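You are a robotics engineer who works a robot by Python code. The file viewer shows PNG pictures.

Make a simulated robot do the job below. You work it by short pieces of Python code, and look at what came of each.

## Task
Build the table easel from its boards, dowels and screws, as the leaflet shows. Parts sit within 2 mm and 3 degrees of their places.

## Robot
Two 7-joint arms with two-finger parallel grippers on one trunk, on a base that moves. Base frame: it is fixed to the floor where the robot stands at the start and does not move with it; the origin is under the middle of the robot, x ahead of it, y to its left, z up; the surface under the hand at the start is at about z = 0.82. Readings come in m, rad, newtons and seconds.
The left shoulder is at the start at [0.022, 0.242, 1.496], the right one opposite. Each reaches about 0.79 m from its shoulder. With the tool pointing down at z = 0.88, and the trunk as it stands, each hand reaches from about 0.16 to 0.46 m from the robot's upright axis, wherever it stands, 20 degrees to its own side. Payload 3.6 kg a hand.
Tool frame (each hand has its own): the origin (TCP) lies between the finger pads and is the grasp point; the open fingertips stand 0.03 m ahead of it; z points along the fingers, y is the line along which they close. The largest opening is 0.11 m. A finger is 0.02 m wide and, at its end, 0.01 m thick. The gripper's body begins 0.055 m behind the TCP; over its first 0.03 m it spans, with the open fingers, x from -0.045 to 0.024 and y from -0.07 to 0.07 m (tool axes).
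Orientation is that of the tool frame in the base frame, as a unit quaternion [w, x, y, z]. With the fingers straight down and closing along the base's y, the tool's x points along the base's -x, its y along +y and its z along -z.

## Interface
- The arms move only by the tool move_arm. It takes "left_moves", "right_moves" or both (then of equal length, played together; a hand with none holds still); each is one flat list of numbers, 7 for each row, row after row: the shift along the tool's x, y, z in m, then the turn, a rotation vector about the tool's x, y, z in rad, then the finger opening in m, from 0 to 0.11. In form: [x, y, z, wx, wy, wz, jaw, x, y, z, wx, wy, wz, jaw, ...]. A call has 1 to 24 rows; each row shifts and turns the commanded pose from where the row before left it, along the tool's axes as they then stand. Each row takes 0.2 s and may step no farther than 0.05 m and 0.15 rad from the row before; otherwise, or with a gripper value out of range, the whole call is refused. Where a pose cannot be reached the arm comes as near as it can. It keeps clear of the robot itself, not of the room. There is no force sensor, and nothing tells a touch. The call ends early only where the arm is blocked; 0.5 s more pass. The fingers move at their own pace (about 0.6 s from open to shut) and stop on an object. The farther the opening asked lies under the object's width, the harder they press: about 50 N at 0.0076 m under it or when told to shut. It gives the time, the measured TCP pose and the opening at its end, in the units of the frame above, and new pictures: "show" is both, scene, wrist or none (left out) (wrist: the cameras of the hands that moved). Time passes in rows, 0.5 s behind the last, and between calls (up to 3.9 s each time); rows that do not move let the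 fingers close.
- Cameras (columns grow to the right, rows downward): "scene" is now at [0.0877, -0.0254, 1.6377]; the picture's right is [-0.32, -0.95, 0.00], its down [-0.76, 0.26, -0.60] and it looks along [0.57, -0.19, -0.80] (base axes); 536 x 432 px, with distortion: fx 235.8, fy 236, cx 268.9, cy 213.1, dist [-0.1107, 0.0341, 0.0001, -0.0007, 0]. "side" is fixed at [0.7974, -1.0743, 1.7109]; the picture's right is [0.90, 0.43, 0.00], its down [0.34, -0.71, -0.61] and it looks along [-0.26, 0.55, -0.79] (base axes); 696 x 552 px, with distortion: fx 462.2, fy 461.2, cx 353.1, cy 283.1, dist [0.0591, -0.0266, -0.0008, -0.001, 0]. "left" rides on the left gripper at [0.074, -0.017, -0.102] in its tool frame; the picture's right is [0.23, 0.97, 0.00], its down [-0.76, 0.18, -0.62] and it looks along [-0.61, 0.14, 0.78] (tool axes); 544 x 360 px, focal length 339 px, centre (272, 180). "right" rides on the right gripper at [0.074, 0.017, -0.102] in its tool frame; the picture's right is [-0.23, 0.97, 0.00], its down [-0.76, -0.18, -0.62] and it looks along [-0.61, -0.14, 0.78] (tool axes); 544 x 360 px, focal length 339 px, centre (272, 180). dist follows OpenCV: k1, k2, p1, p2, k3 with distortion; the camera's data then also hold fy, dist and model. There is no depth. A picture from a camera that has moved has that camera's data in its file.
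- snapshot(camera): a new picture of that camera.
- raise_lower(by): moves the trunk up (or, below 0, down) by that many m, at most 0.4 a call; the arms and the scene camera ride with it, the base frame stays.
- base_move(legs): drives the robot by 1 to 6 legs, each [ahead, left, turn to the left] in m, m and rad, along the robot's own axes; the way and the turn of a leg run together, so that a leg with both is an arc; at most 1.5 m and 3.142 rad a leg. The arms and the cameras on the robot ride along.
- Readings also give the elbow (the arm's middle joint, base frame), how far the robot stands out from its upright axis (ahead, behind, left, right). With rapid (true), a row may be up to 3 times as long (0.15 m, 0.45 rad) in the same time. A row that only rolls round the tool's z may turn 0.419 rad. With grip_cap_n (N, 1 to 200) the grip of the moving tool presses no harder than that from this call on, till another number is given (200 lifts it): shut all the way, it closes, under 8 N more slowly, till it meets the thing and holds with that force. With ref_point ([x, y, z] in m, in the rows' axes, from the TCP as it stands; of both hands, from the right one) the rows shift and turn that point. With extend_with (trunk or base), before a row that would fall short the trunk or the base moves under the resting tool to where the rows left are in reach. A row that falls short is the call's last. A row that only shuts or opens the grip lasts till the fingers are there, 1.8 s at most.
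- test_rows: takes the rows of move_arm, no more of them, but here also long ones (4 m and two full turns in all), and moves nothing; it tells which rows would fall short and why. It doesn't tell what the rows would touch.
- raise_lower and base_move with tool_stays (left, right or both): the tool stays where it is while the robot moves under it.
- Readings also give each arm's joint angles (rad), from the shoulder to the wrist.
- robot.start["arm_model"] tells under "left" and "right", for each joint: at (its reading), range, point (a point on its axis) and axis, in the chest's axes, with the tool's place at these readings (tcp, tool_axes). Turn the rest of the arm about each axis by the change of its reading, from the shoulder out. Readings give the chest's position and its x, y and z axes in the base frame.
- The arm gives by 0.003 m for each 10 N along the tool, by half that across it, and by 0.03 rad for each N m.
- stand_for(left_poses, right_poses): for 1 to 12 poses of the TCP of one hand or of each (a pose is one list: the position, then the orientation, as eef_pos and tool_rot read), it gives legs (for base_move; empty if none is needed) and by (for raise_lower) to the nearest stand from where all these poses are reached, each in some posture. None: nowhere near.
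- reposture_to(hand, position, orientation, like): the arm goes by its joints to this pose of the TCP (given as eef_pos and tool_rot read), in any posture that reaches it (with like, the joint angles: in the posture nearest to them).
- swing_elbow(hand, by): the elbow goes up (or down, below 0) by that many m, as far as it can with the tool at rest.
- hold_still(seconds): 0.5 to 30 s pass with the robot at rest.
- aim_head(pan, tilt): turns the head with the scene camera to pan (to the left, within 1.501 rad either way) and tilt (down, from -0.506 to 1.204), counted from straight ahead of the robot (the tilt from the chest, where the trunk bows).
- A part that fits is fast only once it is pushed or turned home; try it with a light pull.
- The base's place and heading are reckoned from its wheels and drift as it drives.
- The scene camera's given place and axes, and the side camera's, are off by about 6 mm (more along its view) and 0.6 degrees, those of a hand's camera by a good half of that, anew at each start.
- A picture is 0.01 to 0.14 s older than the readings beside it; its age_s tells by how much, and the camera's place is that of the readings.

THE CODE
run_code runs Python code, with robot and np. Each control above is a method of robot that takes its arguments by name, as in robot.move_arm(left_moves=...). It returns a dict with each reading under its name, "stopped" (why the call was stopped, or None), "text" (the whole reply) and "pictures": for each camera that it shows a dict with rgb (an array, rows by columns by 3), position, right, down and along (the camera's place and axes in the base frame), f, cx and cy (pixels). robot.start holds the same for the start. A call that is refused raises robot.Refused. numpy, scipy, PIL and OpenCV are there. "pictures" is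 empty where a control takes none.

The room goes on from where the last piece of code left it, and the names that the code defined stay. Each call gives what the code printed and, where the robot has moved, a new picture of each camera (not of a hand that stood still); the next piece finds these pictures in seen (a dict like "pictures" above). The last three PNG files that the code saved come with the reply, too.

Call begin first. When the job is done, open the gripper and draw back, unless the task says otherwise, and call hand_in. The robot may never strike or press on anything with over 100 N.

Request:
begin()

```text
The code runs in /workdir/runs/start0.
time: 0.0
left_eef_pos: [0.3912, 0.1251, 1.0401]
left_tool_rot: [0.0, 0.0, 1.0, 0.0]
left_width: 0.1101
left_joint angles: [0.216, -0.101, -0.26, 1.552, 0.752, -2.231, 1.063]
left_elbow: [0.1125, 0.2005, 1.2007]
right_eef_pos: [0.4648, -0.2349, 1.1223]
right_tool_rot: [0.001, 0.001, 1.0, 0.0]
right_width: 0.1099
right_joint angles: [0.494, -0.225, 0.244, 1.501, 1.834, 2.491, 1.929]
right_elbow: [0.188, -0.1785, 1.2376]
trunk travel left (down, up): [-0.609, 0.154]
robot x, y, heading: [0.0018, 0.0031, 0.002]
stands out: [0.52, 0.271, 0.3, 0.306]
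chest position: [0.0028, 0.0, 1.4973]
chest axes: [[1.0, 0.0, -0.0064], [0.0, 1.0, 0.0], [0.0064, 0.0, 1.0]]
head pan, tilt: [-0.328, 0.927]
at 0 s; pictures: scene, right, left, side
```

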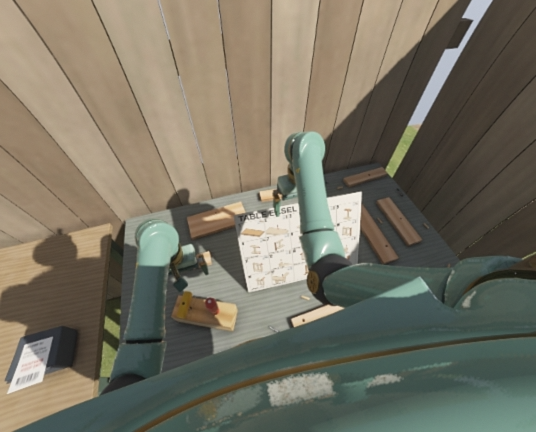

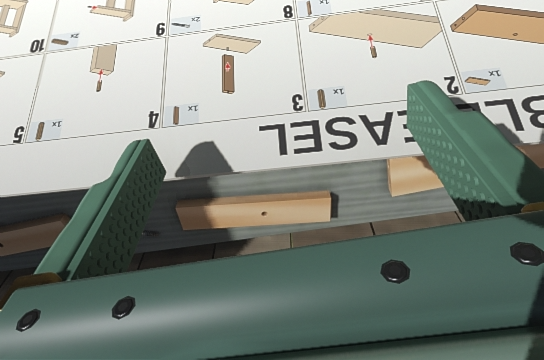

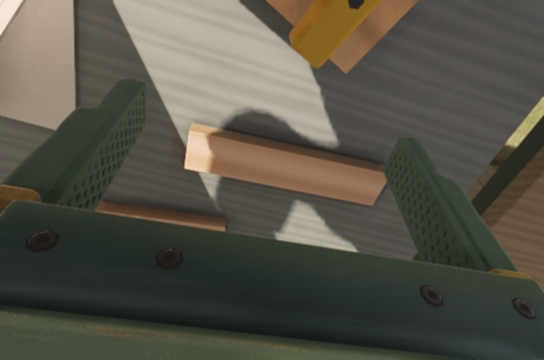

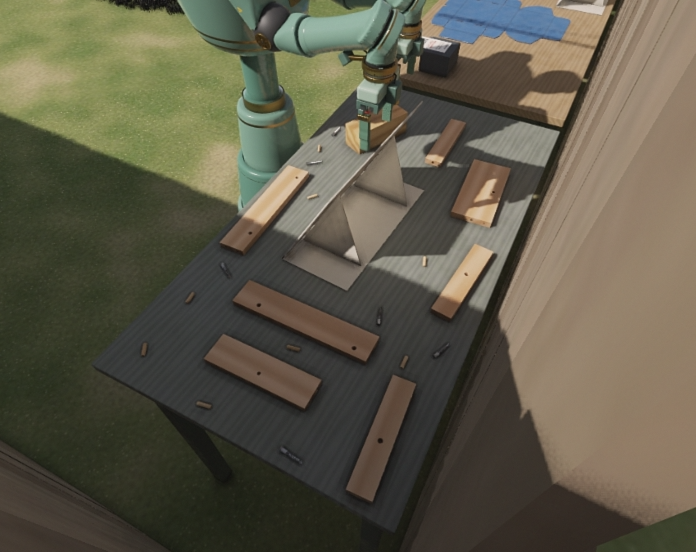

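```python
import numpy as np, cv2, json
from PIL import Image
s=robot.start
for k,v in s.items():
    if k not in('pictures','text'): print(k, v)
for k,p in s['pictures'].items():
    print(k,{a:(b if a!='rgb' else b.shape) for a,b in p.items()})
def save(img,name,sc=1,crop=None):
    if crop is not None:
        x0,y0,x1,y1=crop; img=img[y0:y1,x0:x1]
    if sc!=1: img=cv2.resize(img,None,fx=sc,fy=sc,interpolation=cv2.INTER_CUBIC)
    Image.fromarray(img).save(name)
save(s['pictures']['scene']['rgb'],'a.png',4,(150,140,440,350))
save(s['pictures']['side']['rgb'],'b.png',2.5,(80,60,600,552))
print([m for m in dir(robot) if not m.startswith('_')])
```

```text
stopped None
time 0.0
left_eef_pos [0.3912, 0.1251, 1.0401]
left_tool_rot [0.0, 0.0, 1.0, 0.0]
left_width 0.1101
left_joint angles [0.216, -0.101, -0.26, 1.552, 0.752, -2.231, 1.063]
left_elbow [0.1125, 0.2005, 1.2007]
right_eef_pos [0.4648, -0.2349, 1.1223]
right_tool_rot [0.001, 0.001, 1.0, 0.0]
right_width 0.1099
right_joint angles [0.494, -0.225, 0.244, 1.501, 1.834, 2.491, 1.929]
right_elbow [0.188, -0.1785, 1.2376]
trunk travel left (down, up) [-0.609, 0.154]
robot x, y, heading [0.0018, 0.0031, 0.002]
stands out [0.52, 0.271, 0.3, 0.306]
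chest position [0.0028, 0.0, 1.4973]
chest axes [[1.0, 0.0, -0.0064], [0.0, 1.0, 0.0], [0.0064, 0.0, 1.0]]
head pan, tilt [-0.328, 0.927]
arm_model {'left': {'at': [0.2166, -0.10175, -0.26023, 1.55177, 0.75224, -2.23001, 1.06203], 'range': [[-1.15192, 2.96706], [-0.40143, 2.56563], [-2.56563, 2.56563], [0.03491, 2.51327], [-2.86234, 2.86234], [-2.86234, 2.86234], [-3.00197, 3.00197]], 'point': [[0.0195, 0.1737, 0.0003], [0.0195, 0.2417, 0.0003], [0.0395, 0.2322, -0.0907], [0.1137, 0.2026, -0.296], [0.2062, 0.176, -0.3047], [0.3907, 0.1255, -0.2626], [0.391, 0.1255, -0.3176]], 'axis': [[0.0, -1.0, 0.0], [0.9765, 0.0, 0.2153], [-0.2142, 0.1016, 0.9715], [-0.2724, -0.9613, 0.0405], [-0.942, 0.2578, -0.215], [-0.7595, -0.4217, 0.4954], [-0.0063, 0.0, 1.0]], 'slides': [False, False, False, False, False, False, False], 'tcp': [0.3919, 0.1255, -0.4526], 'tool_axes': [[-1.0, 0.0001, -0.0063], [0.0001, 1.0, 0.0], [0.0063, 0.0, -1.0]]}, 'right': {'at': [0.4934, -0.22445, 0.244, 1.50186, 1.83417, 2.49128, 1.92772], 'range': [[-1.15192, 2.96706], [-0.40143, 2.56563], [-2.56563, 2.56563], [0.03491, 2.51327], [-2.86234, 2.86234], [-2.86234, 2.86234], [-3.00197, 3.00197]], 'point': [[0.0195, -0.1736, 0.0003], [0.0195, -0.2417, 0.0003], [0.0627, -0.2208, -0.0801], [0.1893, -0.1791, -0.2555], [0.2848, -0.1924, -0.2489], [0.463, -0.2354, -0.1798], [0.4633, -0.2354, -0.2348]], 'axis': [[0.0, -1.0, 0.0], [-0.8805, 0.0, -0.474], [0.4621, 0.2225, -0.8584], [-0.1103, -0.9461, -0.3046], [0.9097, -0.2196, 0.3525], [0.8146, 0.3026, -0.4948], [0.0065, 0.0003, -1.0]], 'slides': [False, False, False, False, False, False, False], 'tcp': [0.4642, -0.2353, -0.3698], 'tool_axes': [[-1.0, 0.0001, -0.0065], [0.0001, 1.0, 0.0003], [0.0065, 0.0003, -1.0]]}}
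scene {'position': array([ 0.0877, -0.0254,  1.6377]), 'right': array([-3.227e-01, -9.465e-01,  1.000e-04]), 'down': array([-0.7569,  0.258 , -0.6004]), 'along': array([ 0.5683, -0.1938, -0.7997]), 'f': 235.8, 'cx': 268.9, 'cy': 213.1, 'fy': 236.0, 'dist': array([-1.107e-01,  3.410e-02,  1.000e-04, -7.000e-04,  0.000e+00]), 'model': 'radial', 'age_s': 0.017, 'rgb': (432, 536, 3)}
right {'position': array([ 0.3929, -0.2172,  1.2241]), 'right': array([ 2.271e-01,  9.738e-01, -2.000e-04]), 'down': array([ 0.7615, -0.1775,  0.6234]), 'along': array([ 0.6072, -0.1418, -0.7819]), 'f': 338.6, 'cx': 272.0, 'cy': 180.0, 'age_s': 0.029, 'rgb': (360, 544, 3)}
left {'position': array([0.3171, 0.1083, 1.1424]), 'right': array([-2.272e-01,  9.739e-01,  5.000e-04]), 'down': array([0.7619, 0.1775, 0.6229]), 'along': array([ 0.6065,  0.1419, -0.7823]), 'f': 338.6, 'cx': 272.0, 'cy': 180.0, 'age_s': 0.04, 'rgb': (360, 544, 3)}
side {'position': array([ 0.7974, -1.0743,  1.7109]), 'right': array([0.9021, 0.4315, 0.    ]), 'down': array([ 0.3412, -0.7134, -0.6121]), 'along': array([-0.2641,  0.5522, -0.7908]), 'f': 462.2, 'cx': 353.1, 'cy': 283.1, 'fy': 461.2, 'dist': array([ 0.0591, -0.0266, -0.0008, -0.001 ,  0.    ]), 'model': 'radial', 'age_s': 0.025, 'rgb': (552, 696, 3)}
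['Refused', 'start']
at 0 s; pictures: a.png, b.png
```

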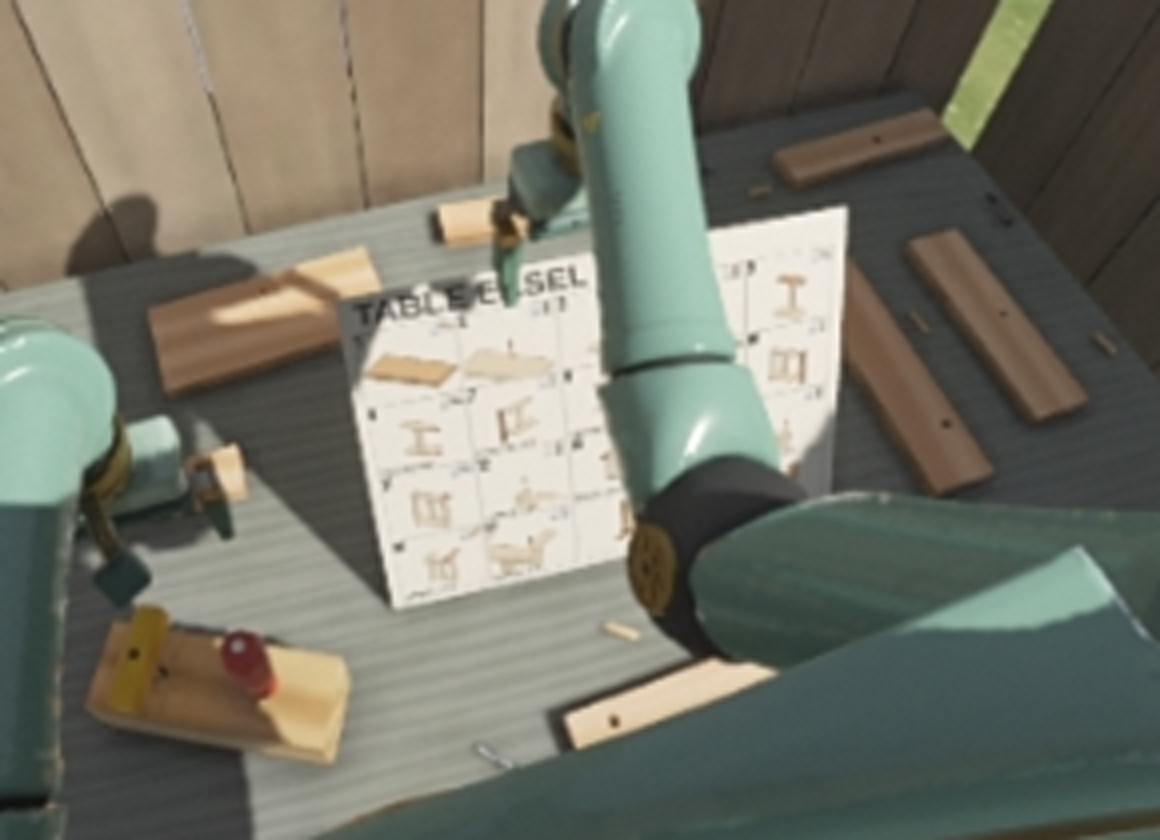

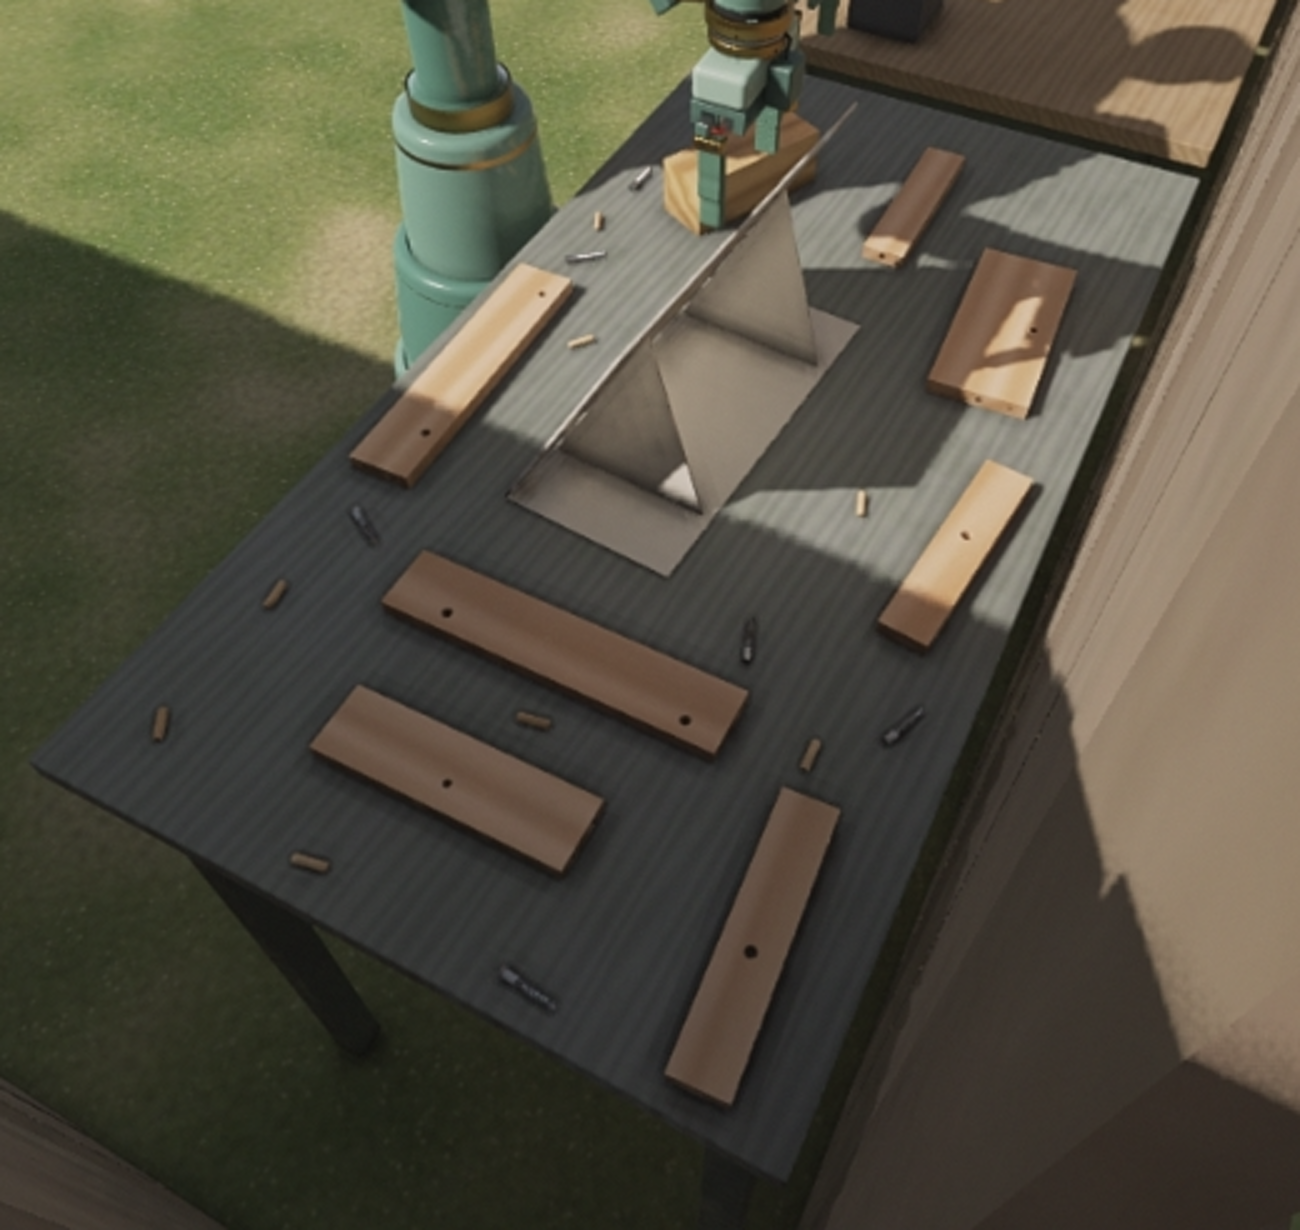

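```python
from scipy.spatial.transform import Rotation as Rot
np.set_printoptions(precision=4,suppress=True,linewidth=160)
A=lambda *x: np.array(x if len(x)>1 else x[0],float)
def unit(v): v=np.asarray(v,float); return v/np.linalg.norm(v)
def q2R(q): return Rot.from_quat([q[1],q[2],q[3],q[0]]).as_matrix()
def R2q(R):
    x,y,z,w=Rot.from_matrix(R).as_quat(); return [float(w),float(x),float(y),float(z)]
def rv(v): return Rot.from_rotvec(np.asarray(v,float)).as_matrix()
def Rz(a): return rv([0,0,a])
def camK(p):
    return np.array([[p['f'],0,p['cx']],[0,p.get('fy',p['f']),p['cy']],[0,0,1.]]), np.asarray(p.get('dist',np.zeros(5)),float)
def camR(p): 
    M=np.array([p['right'],p['down'],p['along']]).T
    U,_,Vt=np.linalg.svd(M); return U@Vt
def ray(p,uv):
    K,d=camK(p)
    n=cv2.undistortPointsIter(np.array([[uv]],float),K,d,None,None,(3,50,1e-9))[0,0]
    return np.asarray(p['position'],float), unit(camR(p)@A(n[0],n[1],1))
def onz(p,uv,z):
    o,d=ray(p,uv); return o+d*(z-o[2])/d[2]
def onplane(p,uv,P,n):
    o,d=ray(p,uv); return o+d*np.dot(P-o,n)/np.dot(d,n)
def proj(p,X):
    X=np.atleast_2d(np.asarray(X,float)); K,d=camK(p)
    Xc=(X-p['position'])@camR(p)
    uv,_=cv2.projectPoints(Xc,np.zeros(3),np.zeros(3),K,d)
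    return uv[:,0,:]
def tri(obs):
    M=np.zeros((3,3));b=np.zeros(3);rs=[]
    for p,uv in obs:
        o,d=ray(p,uv);P=np.eye(3)-np.outer(d,d);M+=P;b+=P@o;rs.append((o,P))
    X=np.linalg.solve(M,b)
    return X,[round(float(np.linalg.norm(P@(X-o))),4) for o,P in rs]
P0=s['pictures']
sc0,sd0=P0['scene'],P0['side']
def c4(u,v): return (150+u/4,140+v/4)
def c25(u,v): return (80+u/2.5,60+v/2.5)
print('TL',tri([(sc0,c4(338,297)),(sd0,c25(857,103))]))
print('BL',onz(sc0,c4(392,608),0.82))
print('BR',onz(sd0,c25(510,495),0.82), 'back', onz(sd0,c25(668,575),0.82),onz(sd0,c25(858,325),0.82))
print('hole',tri([(sc0,c4(1003,313)),(sd0,c25(447,783))]))
print('hole',tri([(sc0,c4(878,139)),(sd0,c25(750,951))]))
print('hole',tri([(sc0,c4(614,721)),(sd0,c25(541,293))]))
print('dowel',tri([(sc0,c4(621,631)),(sd0,c25(581,342))]))
for uv in [(33,767),(790,1178),(1198,180),(700,65)]: print('table',onz(sd0,c25(*uv),0.82))
print('TR', onz(sc0,c4(847,207),1.05))
```

```text
TL (array([ 0.503 , -0.0635,  1.0897]), [0.0023, 0.0023])
BL [ 0.3656 -0.043   0.82  ]
BR [ 0.3067 -0.4551  0.82  ] back [ 0.4961 -0.4774  0.82  ] [ 0.5354 -0.0591  0.82  ]
hole (array([ 0.4396, -0.7567,  0.8369]), [0.0092, 0.0092])
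hole (array([ 0.718 , -0.7758,  0.8334]), [0.0063, 0.0063])
hole (array([ 0.2034, -0.1889,  0.846 ]), [0.0085, 0.0085])
dowel (array([ 0.2732, -0.2264,  0.8296]), [0.0074, 0.0074])
table [ 0.1032 -0.8897  0.82  ]
table [ 0.7973 -0.9041  0.82  ]
table [0.8311 0.3852 0.82  ]
table [0.1361 0.3664 0.82  ]
TR [ 0.4893 -0.4971  1.05  ]
at 0 s; pictures: none, as the robot has not moved
```

```python
import time
ST={'r':s}
CMD={h:[A(s[h+'_eef_pos']),q2R(s[h+'_tool_rot']),0.11] for h in('left','right')}
L,Rr='left','right'
def upd(r):
    ST['r']=r
    if r.get('stopped'): print('STOPPED:',r['stopped'])
    return r
def pose(h,r=None):
    r=r or ST['r']; return A(r[h+'_eef_pos']),q2R(r[h+'_tool_rot'])
def resync(h=None):
    for k in ([h] if h else (L,Rr)):
        CMD[k][0],CMD[k][1]=pose(k)
def ang(Ra,Rb): return np.linalg.norm(Rot.from_matrix(Ra.T@Rb).as_rotvec())
def mkrows(p,R,j,wps,step=0.04,rstep=0.13):
    rows=[];poses=[]
    for wp in wps:
        p1=p if wp[0] is None else A(wp[0]); R1=R if wp[1] is None else wp[1]
        j1=j if len(wp)<3 or wp[2] is None else wp[2]
        st=step if len(wp)<4 else wp[3]
        w=Rot.from_matrix(R.T@R1).as_rotvec()
        n=max(1,int(np.ceil(np.linalg.norm(p1-p)/st-1e-9)),int(np.ceil(np.linalg.norm(w)/rstep-1e-9)))
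        p0,R0=p,R
        for i in range(1,n+1):
            pn=p0+(p1-p0)*i/n; Rn=R0@rv(w*i/n)
            rows.append(list(R.T@(pn-p))+list(w/n)+[j1]); p,R=pn,Rn; poses.append((p,R,j1))
        j=j1
    return rows,poses
def flat(rows): return [float(x) for r in rows for x in r]
def status(h):
    p,R=pose(h); r=ST['r']
    print(h,'t',r['time'],'p',p,'err mm',(p-CMD[h][0])*1000,'rot deg',np.degrees(Rot.from_matrix(R@CMD[h][1].T).as_rotvec()).round(2),'w',r[h+'_width'],'q',np.round(r[h+'_joint angles'],2))
def path(h,wps,step=0.04,rstep=0.13,show='none',quiet=False,**kw):
    rows,poses=mkrows(*CMD[h],wps,step,rstep)
    for i in range(0,len(rows),24):
        ch=rows[i:i+24]
        r=upd(robot.move_arm(**{h+'_moves':flat(ch)},show=show if i+24>=len(rows) else 'none',**kw))
        CMD[h]=list(poses[min(i+23,len(rows)-1)])
        if r.get('stopped'):
            print(r['text']); status(h); resync(h); raise RuntimeError('stopped')
    if not quiet: status(h)
    return r
def go(h,p=None,R=None,j=None,**kw): return path(h,[(p,R,j)],**kw)
def rel(h,d,**kw): return go(h,CMD[h][0]+A(d),**kw)
def test(h,wps):
    rows,poses=mkrows(*CMD[h],wps,1.0,1.0)
    r=robot.test_rows(**{h+'_moves':flat(rows)}); return r['text']
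def snap(c):
    r=robot.snapshot(camera=c); return r['pictures'][c]
RD=np.array([[-1,0,0],[0,1,0],[0,0,-1.]])
r=rel(Rr,(0,0,0.05))
print(r['text'])
Rread=Rz(-0.0)@rv([0,-np.radians(22),0])@RD
print(Rread[:,2])
print(test(Rr,[((0.33,-0.17,1.17),Rread),((0.35,-0.14,1.08),Rread),((0.28,-0.14,0.95),Rread),((0.26,-0.38,0.95),Rread)]))
```

```text
right t 1.0 p [ 0.4649 -0.2355  1.1724] err mm [ 0.1 -0.6  0.1] rot deg [0. 0. 0.] w 0.1099 q [ 0.56 -0.25  0.25  1.59  1.47  2.86  1.57]
time: 1.0
left_eef_pos: [0.3911, 0.1253, 1.0402]
left_tool_rot: [-0.001, 0.0, 1.0, 0.0]
left_width: 0.1101
left_joint angles: [0.216, -0.101, -0.26, 1.553, 0.752, -2.232, 1.063]
left_elbow: [0.1125, 0.2005, 1.2007]
right_eef_pos: [0.4649, -0.2355, 1.1724]
right_tool_rot: [0.001, 0.001, 1.0, 0.0]
right_width: 0.1099
right_joint angles: [0.555, -0.248, 0.25, 1.59, 1.466, 2.857, 1.569]
right_elbow: [0.204, -0.1722, 1.2496]
right joints allow a turn about the tool's z of: [1.396, 0.0]
trunk travel left (down, up): [-0.609, 0.154]
robot x, y, heading: [0.0018, 0.0031, 0.002]
stands out: [0.51, 0.271, 0.3, 0.307]
chest position: [0.0029, -0.0001, 1.4973]
chest axes: [[1.0, 0.0, -0.0065], [0.0, 1.0, 0.0001], [0.0065, -0.0001, 1.0]]
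head pan, tilt: [-0.328, 0.927]
[ 0.3746  0.     -0.9272]
right hand would fall short: row 1, 2, 3, 4 (row 1: the arm would meet the robot's body; short by 0.148 m and 0.384 rad; another posture of the arm reaches the last pose; with extend_with the robot looks for a place from which the rows are in reach)
at 1 s; pictures: scene, right, side
```

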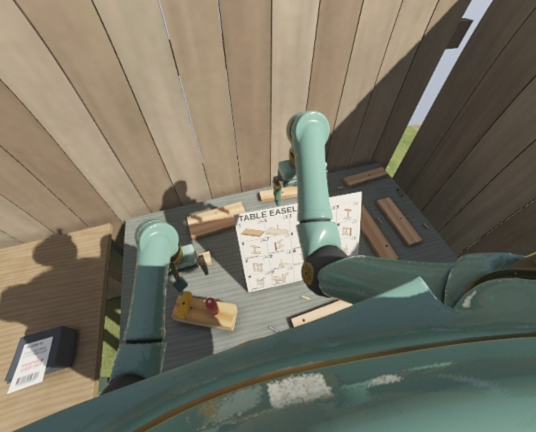

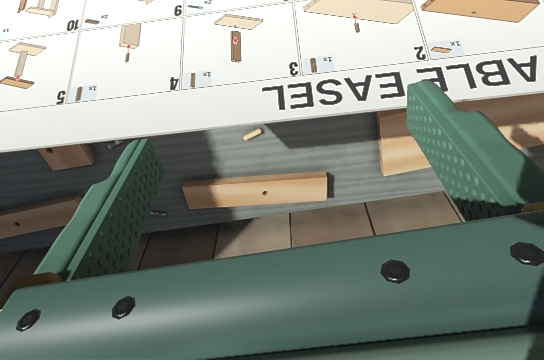

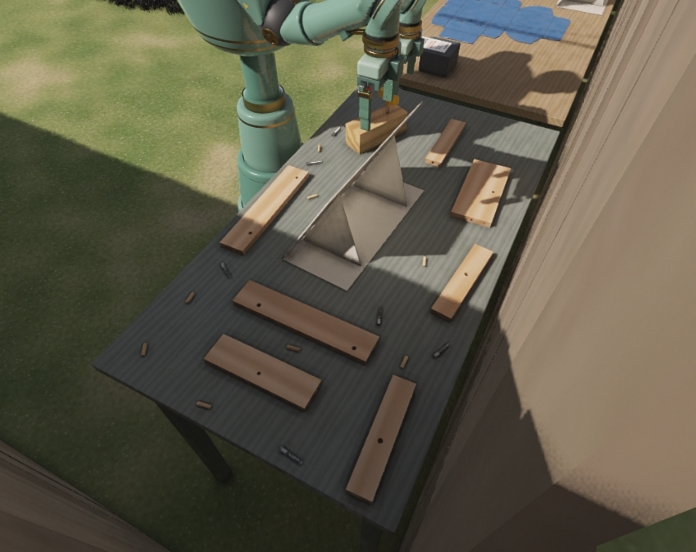

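```python
from scipy.optimize import least_squares
AM={h:{k:np.array(v,float) for k,v in s['arm_model'][h].items() if k!='slides'} for h in (L,Rr)}
def chest(r=None):
    r=r or ST['r']; 
    M=np.array(r['chest axes'],float).T; U,_,Vt=np.linalg.svd(M)
    return A(r['chest position']),U@Vt
def rod(a,t):
    K=np.array([[0,-a[2],a[1]],[a[2],0,-a[0]],[-a[1],a[0],0]]); return np.eye(3)+np.sin(t)*K+(1-np.cos(t))*K@K
for h in AM:
    AM[h]['axis']/=np.linalg.norm(AM[h]['axis'],axis=1)[:,None]
    U,_,Vt=np.linalg.svd(AM[h]['tool_axes'].T); AM[h]['R']=U@Vt
def fk(h,q,ch=None,full=False):
    m=AM[h]; cp,cR=ch or chest()
    R=cR.copy();t=cp.copy();pts=[];ax=[]
    for i in range(7):
        pts.append(R@m['point'][i]+t); ax.append(R@m['axis'][i])
        Ri=rod(m['axis'][i],q[i]-m['at'][i]); t=t+R@(m['point'][i]-Ri@m['point'][i]); R=R@Ri
    p=R@m['tcp']+t; Rt=R@m['R']
    return (p,Rt,np.array(pts),np.array(ax)) if full else (p,Rt)
def ik(h,p,R,q0,ch=None,it=60):
    ch=ch or chest(); q=np.array(q0,float); lo,hi=AM[h]['range'].T
    for k in range(it):
        pp,RR,pts,ax=fk(h,q,ch,True)
        e=np.r_[p-pp,0.3*Rot.from_matrix(R@RR.T).as_rotvec()]
        if np.linalg.norm(e)<1e-4: return q,True
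        J=np.r_[np.cross(ax,pp-pts).T,0.3*ax.T]
        for rep in range(3):
            dq=J.T@np.linalg.solve(J@J.T+1e-4*np.eye(6),e)
            bad=((q<=lo+0.021)&(dq<0))|((q>=hi-0.021)&(dq>0))
            if not bad.any(): break
            J[:,bad]=0
        dq*=min(1,0.4/max(np.abs(dq).max(),1e-9))
        q=np.clip(q+dq,lo+0.02,hi-0.02)
    return q,False
def iks(h,p,R,ch=None,n=24,seed=0):
    rng=np.random.default_rng(seed); lo,hi=AM[h]['range'].T; out=[]
    for i in range(n):
        q0=lo+(hi-lo)*rng.random(7); q0[:4]=[rng.uniform(-0.5,1),rng.uniform(0,1),rng.uniform(-1,1),rng.uniform(.5,2)]
        q,ok=ik(h,A(p),R,q0,ch)
        if ok: out.append((float(np.minimum(q-lo,hi-q).min()),q))
    return sorted(out,key=lambda x:-x[0])
for h in(L,Rr):
    p,R,pts,ax=fk(h,ST['r'][h+'_joint angles'],full=True); print(p,pose(h)[0]); print(pts)
    print('zero',fk(h,np.zeros(7),full=True)[2], fk(h,np.zeros(7)))
for p in [(0.35,-0.14,1.08),(0.28,-0.14,0.95),(0.26,-0.38,0.95)]:
    print(p)
    for m,q in iks(Rr,p,Rread)[:4]: print(round(m,2),q.round(2),fk(Rr,q,full=True)[2][3])
```

```text
[0.3917 0.1262 1.0422] [0.3911 0.1253 1.0402]
[[0.0224 0.1736 1.4975]
 [0.0224 0.2416 1.4975]
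 [0.0418 0.2322 1.4063]
 [0.1145 0.2028 1.2005]
 [0.207  0.1762 1.1912]
 [0.3917 0.1258 1.2322]
 [0.3917 0.1259 1.1772]]
zero [[0.0224 0.1736 1.4975]
 [0.0224 0.2416 1.4975]
 [0.0218 0.2416 1.4038]
 [0.0497 0.2417 1.1853]
 [0.0199 0.2417 1.0934]
 [0.0187 0.2417 0.8975]
 [0.0183 0.2417 0.8425]] (array([0.0175, 0.2417, 0.7075]), array([[-1.    , -0.    , -0.0061],
       [-0.    ,  1.    ,  0.0001],
       [ 0.0061,  0.0001, -1.    ]]))
[ 0.4649 -0.2352  1.174 ] [ 0.4649 -0.2355  1.1724]
[[ 0.0224 -0.1737  1.4975]
 [ 0.0224 -0.2418  1.4974]
 [ 0.0697 -0.2187  1.42  ]
 [ 0.2052 -0.1722  1.2527]
 [ 0.2986 -0.1877  1.272 ]
 [ 0.4648 -0.2355  1.364 ]
 [ 0.4648 -0.2355  1.309 ]]
zero [[ 0.0224 -0.1737  1.4975]
 [ 0.0224 -0.2418  1.4974]
 [ 0.0218 -0.2417  1.4038]
 [ 0.0496 -0.2417  1.1853]
 [ 0.0198 -0.2418  1.0933]
 [ 0.0186 -0.2417  0.8974]
 [ 0.0183 -0.2417  0.8424]] (array([ 0.0175, -0.2416,  0.7074]), array([[-1.   , -0.   , -0.006],
       [-0.   ,  1.   , -0.   ],
       [ 0.006, -0.   , -1.   ]]))
(0.35, -0.14, 1.08)
0.48 [ 0.25  0.51 -0.89  2.03  0.8  -1.88  1.57] [ 0.1098 -0.3732  1.2267]
0.48 [ 0.28  0.52 -0.92  2.03  0.81 -1.87  1.59] [ 0.1151 -0.3774  1.2306]
0.48 [ 0.27  0.52 -0.9   2.03  0.8  -1.87  1.58] [ 0.1128 -0.3756  1.2289]
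0.48 [ 0.45  0.61 -1.13  2.03  0.87 -1.8   1.74] [ 0.1501 -0.3994  1.2586]
(0.28, -0.14, 0.95)
0.75 [-0.05  0.43 -0.87  1.76  0.31 -1.38  1.36] [ 0.0262 -0.3509  1.2037]
0.75 [ 0.02  0.47 -0.96  1.76  0.33 -1.38  1.45] [ 0.042  -0.3618  1.2087]
0.75 [ 0.13  0.53 -1.12  1.76  0.38 -1.39  1.58] [ 0.0698 -0.3766  1.2186]
0.75 [ 0.43  0.6  -1.52  1.76  0.47 -1.38  1.89] [ 0.1375 -0.3927  1.2481]
(0.26, -0.38, 0.95)
0.76 [-0.21  1.02 -0.71  1.75  0.48 -0.76  1.13] [ 0.0062 -0.4978  1.3175]
0.76 [-0.25  0.99 -0.64  1.75  0.5  -0.77  1.07] [-0.0015 -0.4936  1.3125]
0.76 [-0.14  1.05 -0.8   1.75  0.45 -0.74  1.2 ] [ 0.0165 -0.5026  1.3239]
0.76 [-0.14  1.06 -0.82  1.75  0.45 -0.74  1.21] [ 0.0178 -0.5032  1.3247]
at 1 s; pictures: none, as the robot has not moved
```

```python
def lift(by,**kw):
    r=upd(robot.raise_lower(by=float(by),**kw)); resync()
    print('chest',r['chest position'],r['chest axes'][0],'L',r['left_eef_pos'],'R',r['right_eef_pos']); return r
def repost(h,p,R,like=None):
    kw={} if like is None else {'like':[float(x) for x in like]}
    r=upd(robot.reposture_to(hand=h,position=[float(x) for x in p],orientation=R2q(R),**kw))
    CMD[h][0],CMD[h][1]=A(p),R; status(h); return r
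lift(0.10)
sol=iks(Rr,(0.36,-0.28,1.24),Rread)
for m,q in sol: print(round(m,2),q.round(2),fk(Rr,q,full=True)[2][3])
```

```text
chest [0.0006, -0.0003, 1.5942] [1.0, 0.0, -0.0015] L [0.3923, 0.1258, 1.14] R [0.4662, -0.2351, 1.2699]
0.31 [ 0.21  0.94 -0.63  2.2   1.1  -1.7   1.39] [ 0.0841 -0.4845  1.4066]
0.31 [ 0.27  0.99 -0.71  2.2   1.1  -1.66  1.42] [ 0.0911 -0.4915  1.4186]
0.31 [ 0.08  0.8  -0.43  2.2   1.1  -1.83  1.29] [ 0.0645 -0.4575  1.3713]
0.31 [ 0.48  1.08 -0.97  2.2   1.09 -1.55  1.5 ] [ 0.1116 -0.5061  1.4527]
0.31 [ 0.59  1.11 -1.1   2.2   1.08 -1.5   1.53] [ 0.1203 -0.51    1.4666]
0.26 [-0.02 -0.15  0.23  2.2   2.31  2.22  2.08] [ 0.0428 -0.2033  1.2843]
0.21 [-0.01 -0.19  0.25  2.2   2.28  2.22  2.03] [ 0.0458 -0.1912  1.2863]
0.08 [ 0.04 -0.32  0.35  2.2   0.6  -2.19  0.29] [ 0.0581 -0.1526  1.2965]
0.03 [ 0.06 -0.37  0.39  2.2   2.18  2.17  1.85] [ 0.0638 -0.1381  1.3021]
0.02 [ 1.78  0.93 -2.54  2.2  -2.78  0.99 -1.69] [ 0.2214 -0.4814  1.613 ]
0.02 [ 0.06 -0.38  0.4   2.2   0.55 -2.17  0.21] [ 0.0645 -0.1363  1.3028]
0.02 [ 0.06 -0.38  0.4   2.2   2.18  2.17  1.84] [ 0.0646 -0.1363  1.3028]
0.02 [ 1.07  1.15 -1.67  2.2  -2.84  1.33 -2.23] [ 0.1536 -0.515   1.5179]
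0.02 [ 0.06 -0.38  0.4   2.2   2.18  2.17  1.84] [ 0.0646 -0.1362  1.3029]
at 3 s; pictures: scene, right, left, side
```

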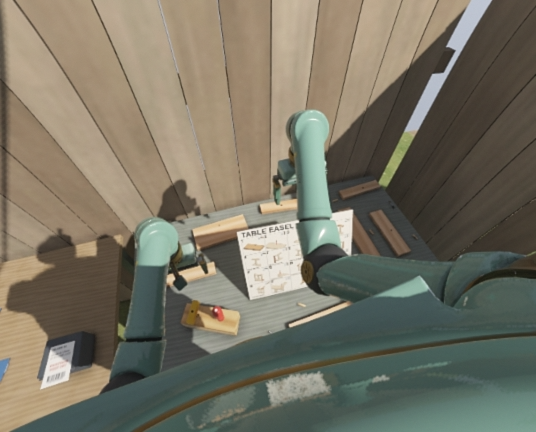

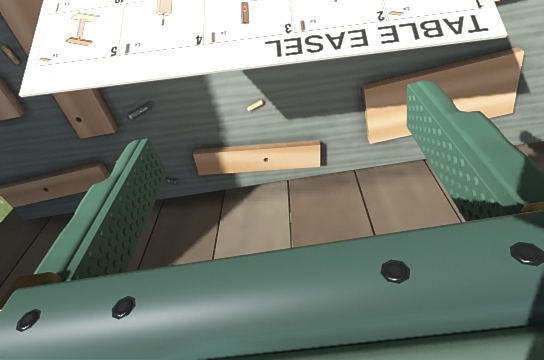

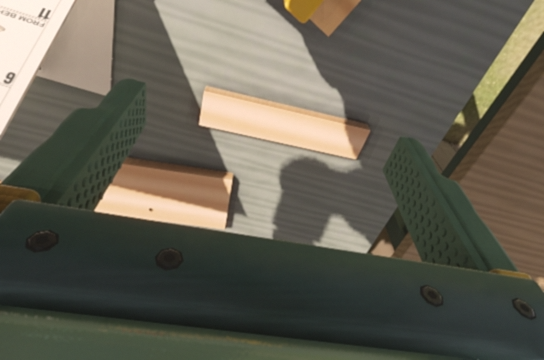

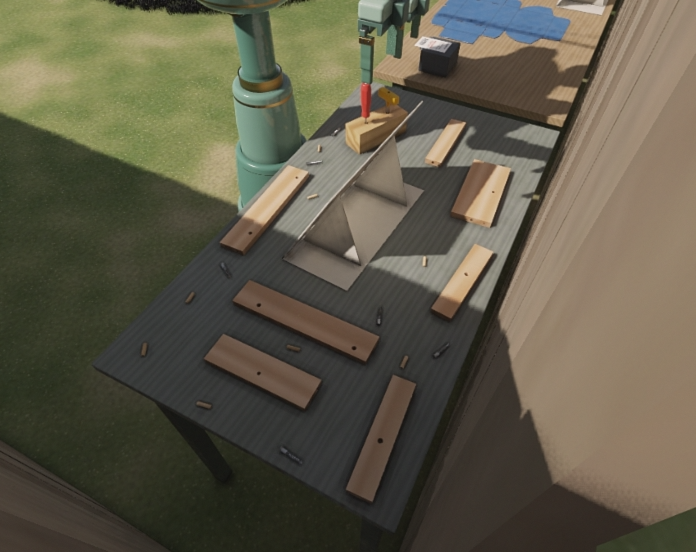

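```python
repost(Rr,(0.36,-0.28,1.24),Rread,like=[0.08,0.8,-0.43,2.2,1.1,-1.83,1.29])
wps=[((0.36,-0.28,1.15),Rread)]
print(test(Rr,wps))
r=path(Rr,wps,show='wrist')
save(r['pictures']['right']['rgb'][::-1,::-1].copy(),'a.png',2.5)
```

```text
right t 8.3 p [ 0.3606 -0.2792  1.2382] err mm [ 0.6  0.8 -1.8] rot deg [ 0.11 -0.01  0.02] w 0.1099 q [ 0.09  0.82 -0.46  2.2   1.09 -1.8   1.3 ]
every row is in reach
right t 9.4 p [ 0.3611 -0.2809  1.1501] err mm [ 1.1 -0.9  0.1] rot deg [ 0.25 -0.01 -0.07] w 0.1099 q [ 0.01  0.74 -0.53  1.96  0.82 -1.48  1.12]
at 9 s; pictures: scene, right, side, a.png
```

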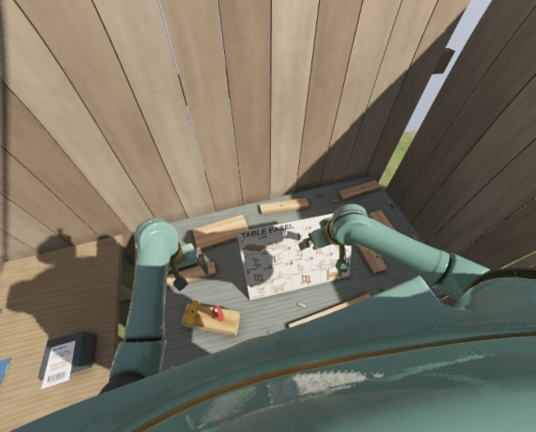

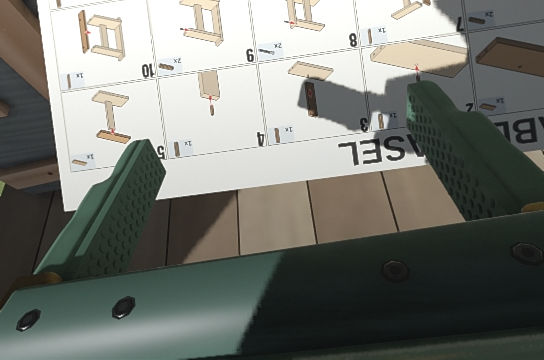

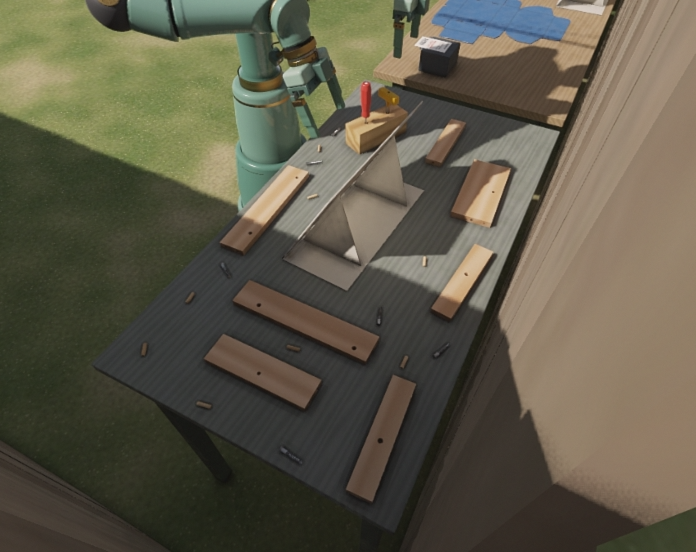

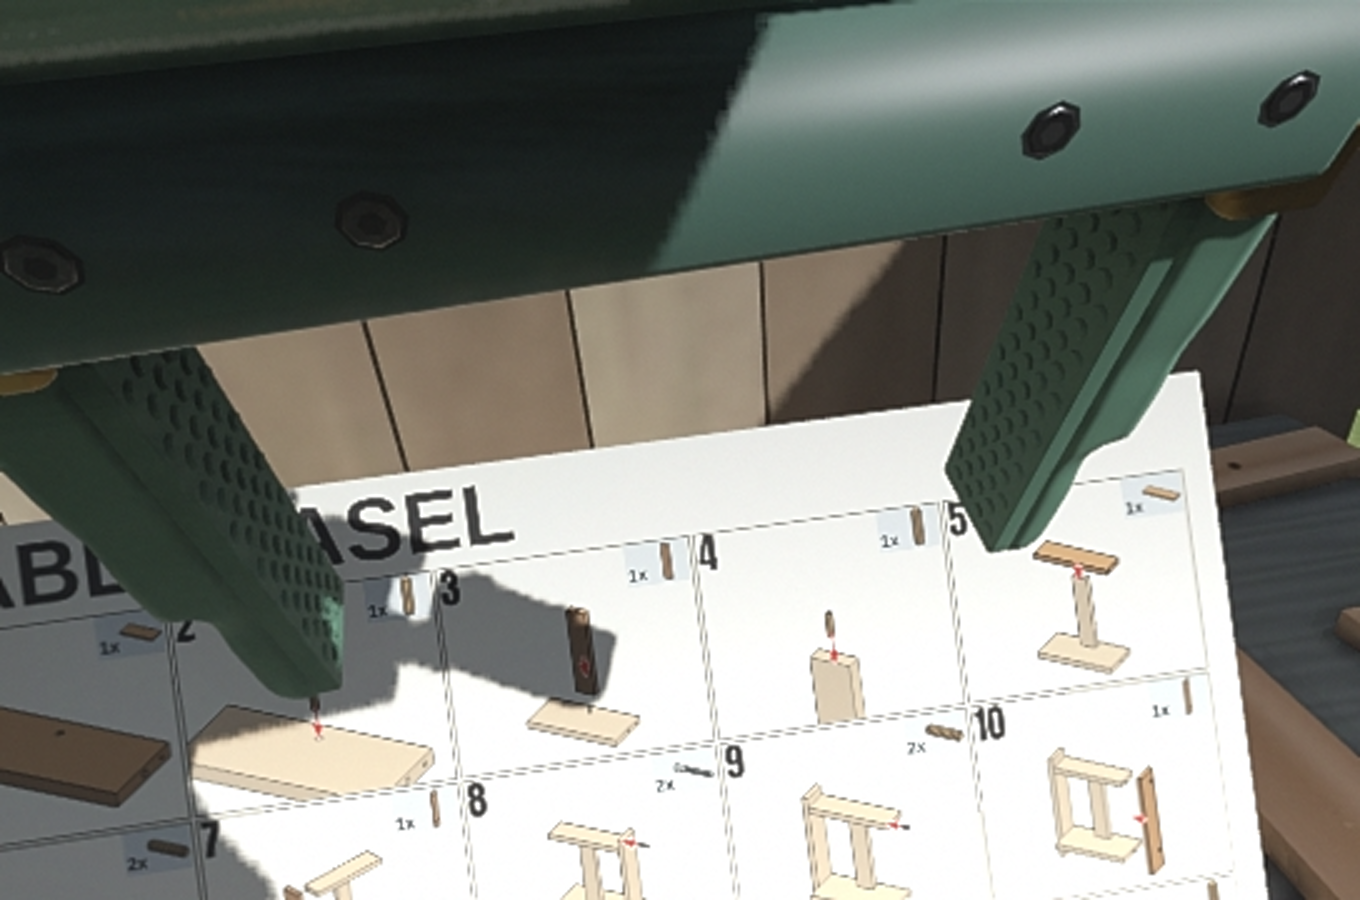

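```python
CAMP={Rr:A(0.074,0.017,-0.102),L:A(0.074,-0.017,-0.102)}
def camTool(h,r):
    p,R=pose(h,r); c=r['pictures'][h]; return R.T@(c['position']-p),R.T@camR(c)
CT={h:camTool(h,s) for h in(L,Rr)}
print(CT)
pr=r['pictures']['right']
TRc,res=tri([(pr,(64,211)),(sd0,(306,232))]); print(TRc,res)
LO=A(0.347,-0.04,0.82); Lu=unit((-0.094,-0.996,0)); Lv=0.5*A(0.996,-0.094,0)+0.866*A(0,0,1); Ln=np.cross(Lu,Lv)
print(Ln,'TR on plane',onplane(pr,(64,211),LO,Ln))
X=onplane(pr,(64,211),LO,Ln); print((X-LO)@Lu,(X-LO)@Lv)
print('check side', proj(sd0,[X,LO+Lv*0.31,LO+Lu*0.42]))
save(sd0['rgb'],'a.png',5,(270,90,440,300))
def grip_pts(p,R,j=0.11):
    pts=[(x,sy*(j/2+d),0.03) for x in(-.01,.01) for sy in(-1,1) for d in (0,0.01)]+[(x,y,z) for x in(-.045,.024) for y in(-.07,.07) for z in(-.055,-.085)]+[(0.09,0,-0.1)]
    return p+np.array(pts)@R.T
```

```text
{'left': (array([ 0.0741, -0.0168, -0.1023]), array([[ 0.2272, -0.7619, -0.6065],
       [ 0.9738,  0.1775,  0.1419],
       [-0.0005, -0.6229,  0.7823]])), 'right': (array([ 0.0717,  0.0176, -0.1019]), array([[-0.2252, -0.7631, -0.6058],
       [ 0.9743, -0.1759, -0.1405],
       [ 0.0007, -0.6219,  0.7831]]))}
[ 0.4682 -0.5208  1.0633] [0.0355, 0.0355]
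[-0.8622  0.0814  0.5002] TR on plane [ 0.4622 -0.4659  1.0879]
0.41318259839101906 0.3093643604647009
check side [[332.9481 198.8867]
 [424.2514  99.13  ]
 [283.6548 258.9316]]
at 9 s; pictures: a.png
```

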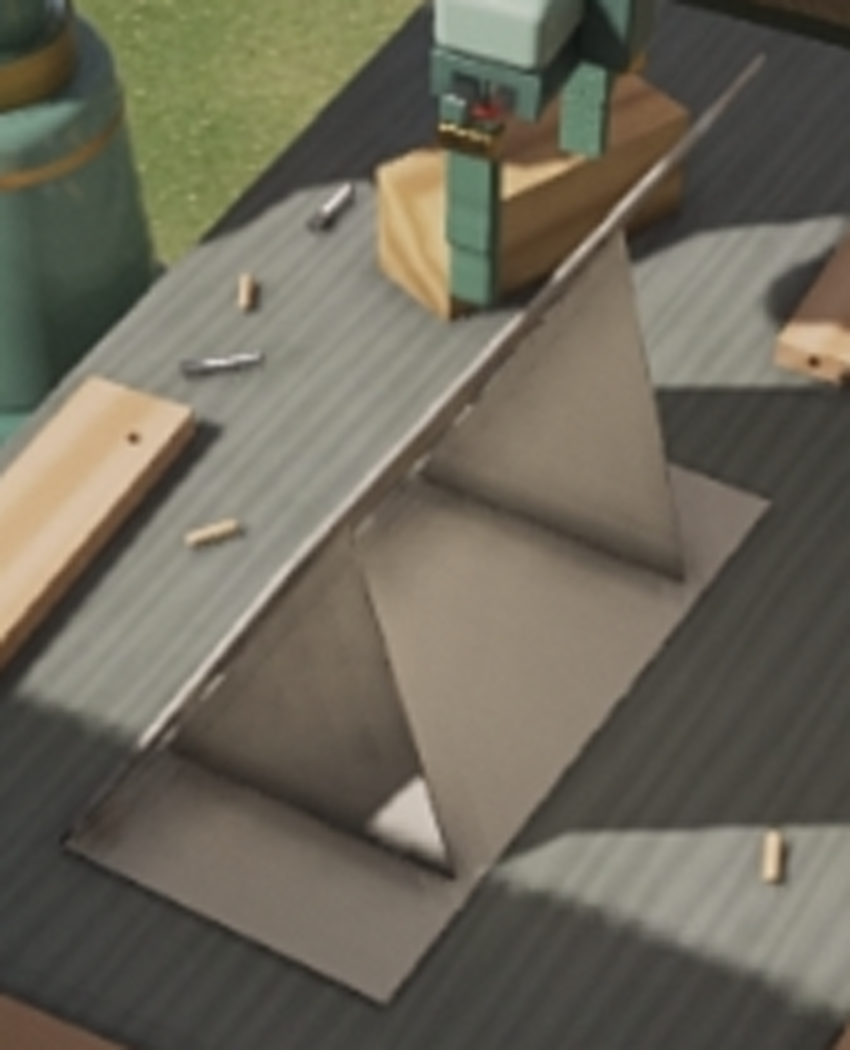

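```python
go(L,(0.33,0.30,1.14),RD)
go(Rr,(0.33,-0.28,1.20),Rread)
lift(-0.10)
Rs=Rz(np.radians(3))@rv([0,-np.radians(14),0])@RD
def viewpose(h,X,R,px,dist):
    cp,cR=CT[h]; d=R@cR@unit(((px[0]-272)/338.6,(px[1]-180)/338.6,1))
    return X-d*dist-R@cp
scan=[]
for i,v in enumerate([0.24,0.175,0.11,0.048]):
    us=[0.366,0.287,0.208,0.129,0.05]
    for u in (us if i%2==0 else us[::-1]):
        X=LO+Lu*u+Lv*v
        for dist in np.arange(0.16,0.3,0.003):
            p=viewpose(Rr,X,Rs,(275,85),dist); g=grip_pts(p,Rs)
            if ((g-LO)@Ln).min()>0.022 and g[:,2].min()>0.86: break
        scan.append((u,v,p,dist))
for x in scan: print(x[0],x[1],x[2],round(x[3],3))
print(test(Rr,[(x[2],Rs) for x in scan]))
```

```text
left t 10.9 p [0.329  0.2985 1.1404] err mm [-1.  -1.5  0.4] rot deg [0. 0. 0.] w 0.1101 q [-0.02  0.17  0.04  1.84  1.01 -2.29  0.84]
right t 11.8 p [ 0.3308 -0.2792  1.199 ] err mm [ 0.8  0.8 -1. ] rot deg [ 0.11 -0.26  0.02] w 0.1099 q [-0.05  0.83 -0.47  2.19  0.92 -1.63  1.25]
chest [0.0032, -0.0005, 1.4961] [1.0, 0.0, -0.0062] L [0.3289, 0.2993, 1.0401] R [0.3303, -0.2802, 1.1011]
0.366 0.24 [ 0.4089 -0.4186  1.106 ] 0.199
0.287 0.24 [ 0.4164 -0.34    1.106 ] 0.199
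0.208 0.24 [ 0.4238 -0.2613  1.106 ] 0.199
0.129 0.24 [ 0.4312 -0.1827  1.106 ] 0.199
0.05 0.24 [ 0.4386 -0.104   1.106 ] 0.199
0.05 0.175 [ 0.4063 -0.101   1.0498] 0.199
0.129 0.175 [ 0.3988 -0.1796  1.0498] 0.199
0.208 0.175 [ 0.3914 -0.2583  1.0498] 0.199
0.287 0.175 [ 0.384  -0.3369  1.0498] 0.199
0.366 0.175 [ 0.3766 -0.4156  1.0498] 0.199
0.366 0.11 [ 0.3442 -0.4125  0.9935] 0.199
0.287 0.11 [ 0.3516 -0.3339  0.9935] 0.199
0.208 0.11 [ 0.359  -0.2552  0.9935] 0.199
0.129 0.11 [ 0.3665 -0.1766  0.9935] 0.199
0.05 0.11 [ 0.3739 -0.0979  0.9935] 0.199
0.05 0.048 [ 0.343  -0.095   0.9398] 0.199
0.129 0.048 [ 0.3356 -0.1736  0.9398] 0.199
0.208 0.048 [ 0.3282 -0.2523  0.9398] 0.199
0.287 0.048 [ 0.3207 -0.3309  0.9398] 0.199
0.366 0.048 [ 0.3133 -0.4096  0.9398] 0.199
every row is in reach
at 14 s; pictures: scene, right, left, side
```

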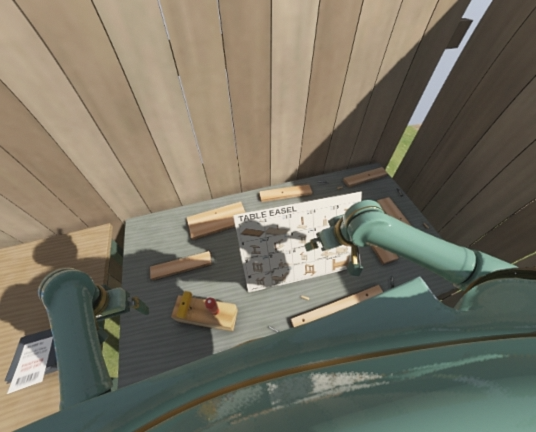

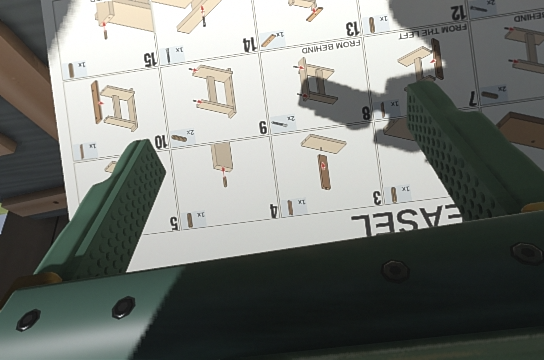

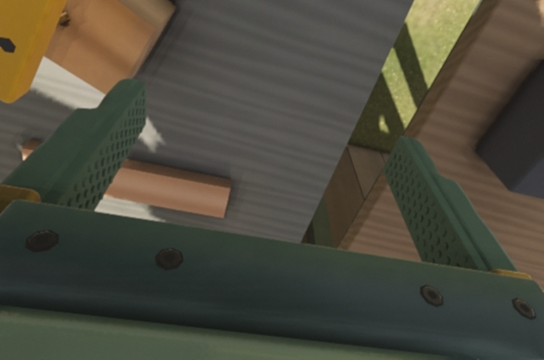

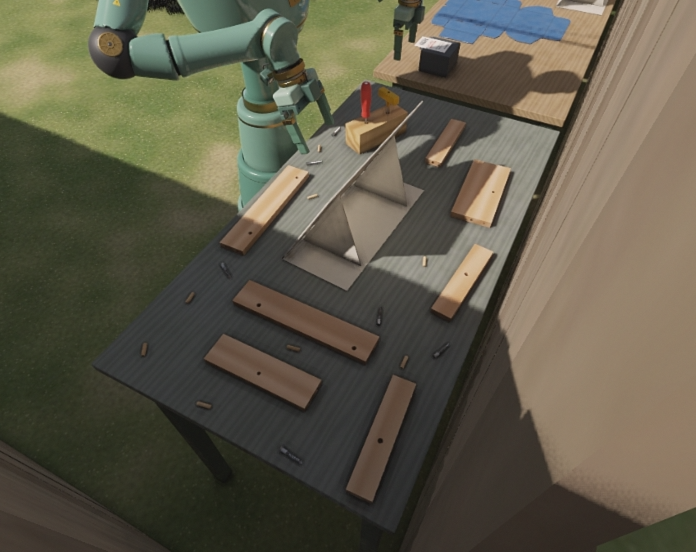

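```python
print('red top',tri([(sc0,c4(240,647)),(seen['side'],(366.5,84))]),'yellow',tri([(sc0,c4(134,653)),(seen['side'],(389,95))]))
LP=[]
for u,v,p,d in scan:
    if u<0.06: p=p+Lu*0.03
    r=go(Rr,p,Rs,show='wrist',quiet=True); LP.append((u,v,r['pictures'][Rr]))
status(Rr)
def rect(p,O,U,V,ur,vr,res):
    us=np.arange(ur[0],ur[1],res); vs=np.arange(vr[1],vr[0],-res)
    X=O+us[None,:,None]*U+vs[:,None,None]*V
    if 'dist' in p:
        uv=proj(p,X.reshape(-1,3)).reshape(len(vs),len(us),2).astype(np.float32)
    else:
        Xc=(X-p['position'])@camR(p); uv=np.dstack([p['cx']+p['f']*Xc[...,0]/Xc[...,2],p['cy']+p['f']*Xc[...,1]/Xc[...,2]]).astype(np.float32)
    return cv2.remap(p['rgb'],uv[...,0],uv[...,1],cv2.INTER_CUBIC)
def enh(im,g=0.7):
    f=im.astype(float); f=f/np.percentile(f,98); return (np.clip(f,0,1)**g*255).astype(np.uint8)
LP.sort(key=lambda x:(-x[1],x[0]))
cells=[enh(rect(p,LO,Lu,Lv,(u-0.046,u+0.046),(v-0.04,v+0.04),0.0002)) for u,v,p in LP]
cells=[c[:400,:460] for c in cells]
def grid(ims,n):
    ims=list(ims); H=max(i.shape[0] for i in ims);W=max(i.shape[1] for i in ims)
    ims=[np.pad(i,((0,H-i.shape[0]),(0,W-i.shape[1]),(0,0))) for i in ims]
    while len(ims)%n: ims.append(np.zeros_like(ims[0]))
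    return np.vstack([np.hstack(ims[i:i+n]) for i in range(0,len(ims),n)])
save(grid(cells[:6],3),'a.png');save(grid(cells[6:12],3),'b.png');save(grid(cells[12:20],3),'c.png')
```

```text
red top (array([0.2999, 0.0603, 1.0222]), [0.0033, 0.0033]) yellow (array([0.3395, 0.1422, 0.9577]), [0.0053, 0.0053])
right t 31.2 p [ 0.3129 -0.4099  0.9391] err mm [-0.4201 -0.3052 -0.6733] rot deg [-0.    0.33 -0.23] w 0.1099 q [ 0.05  0.96 -0.75  1.51  0.96 -0.88  0.7 ]
at 31 s; pictures: scene, right, side, a.png, b.png, c.png
```

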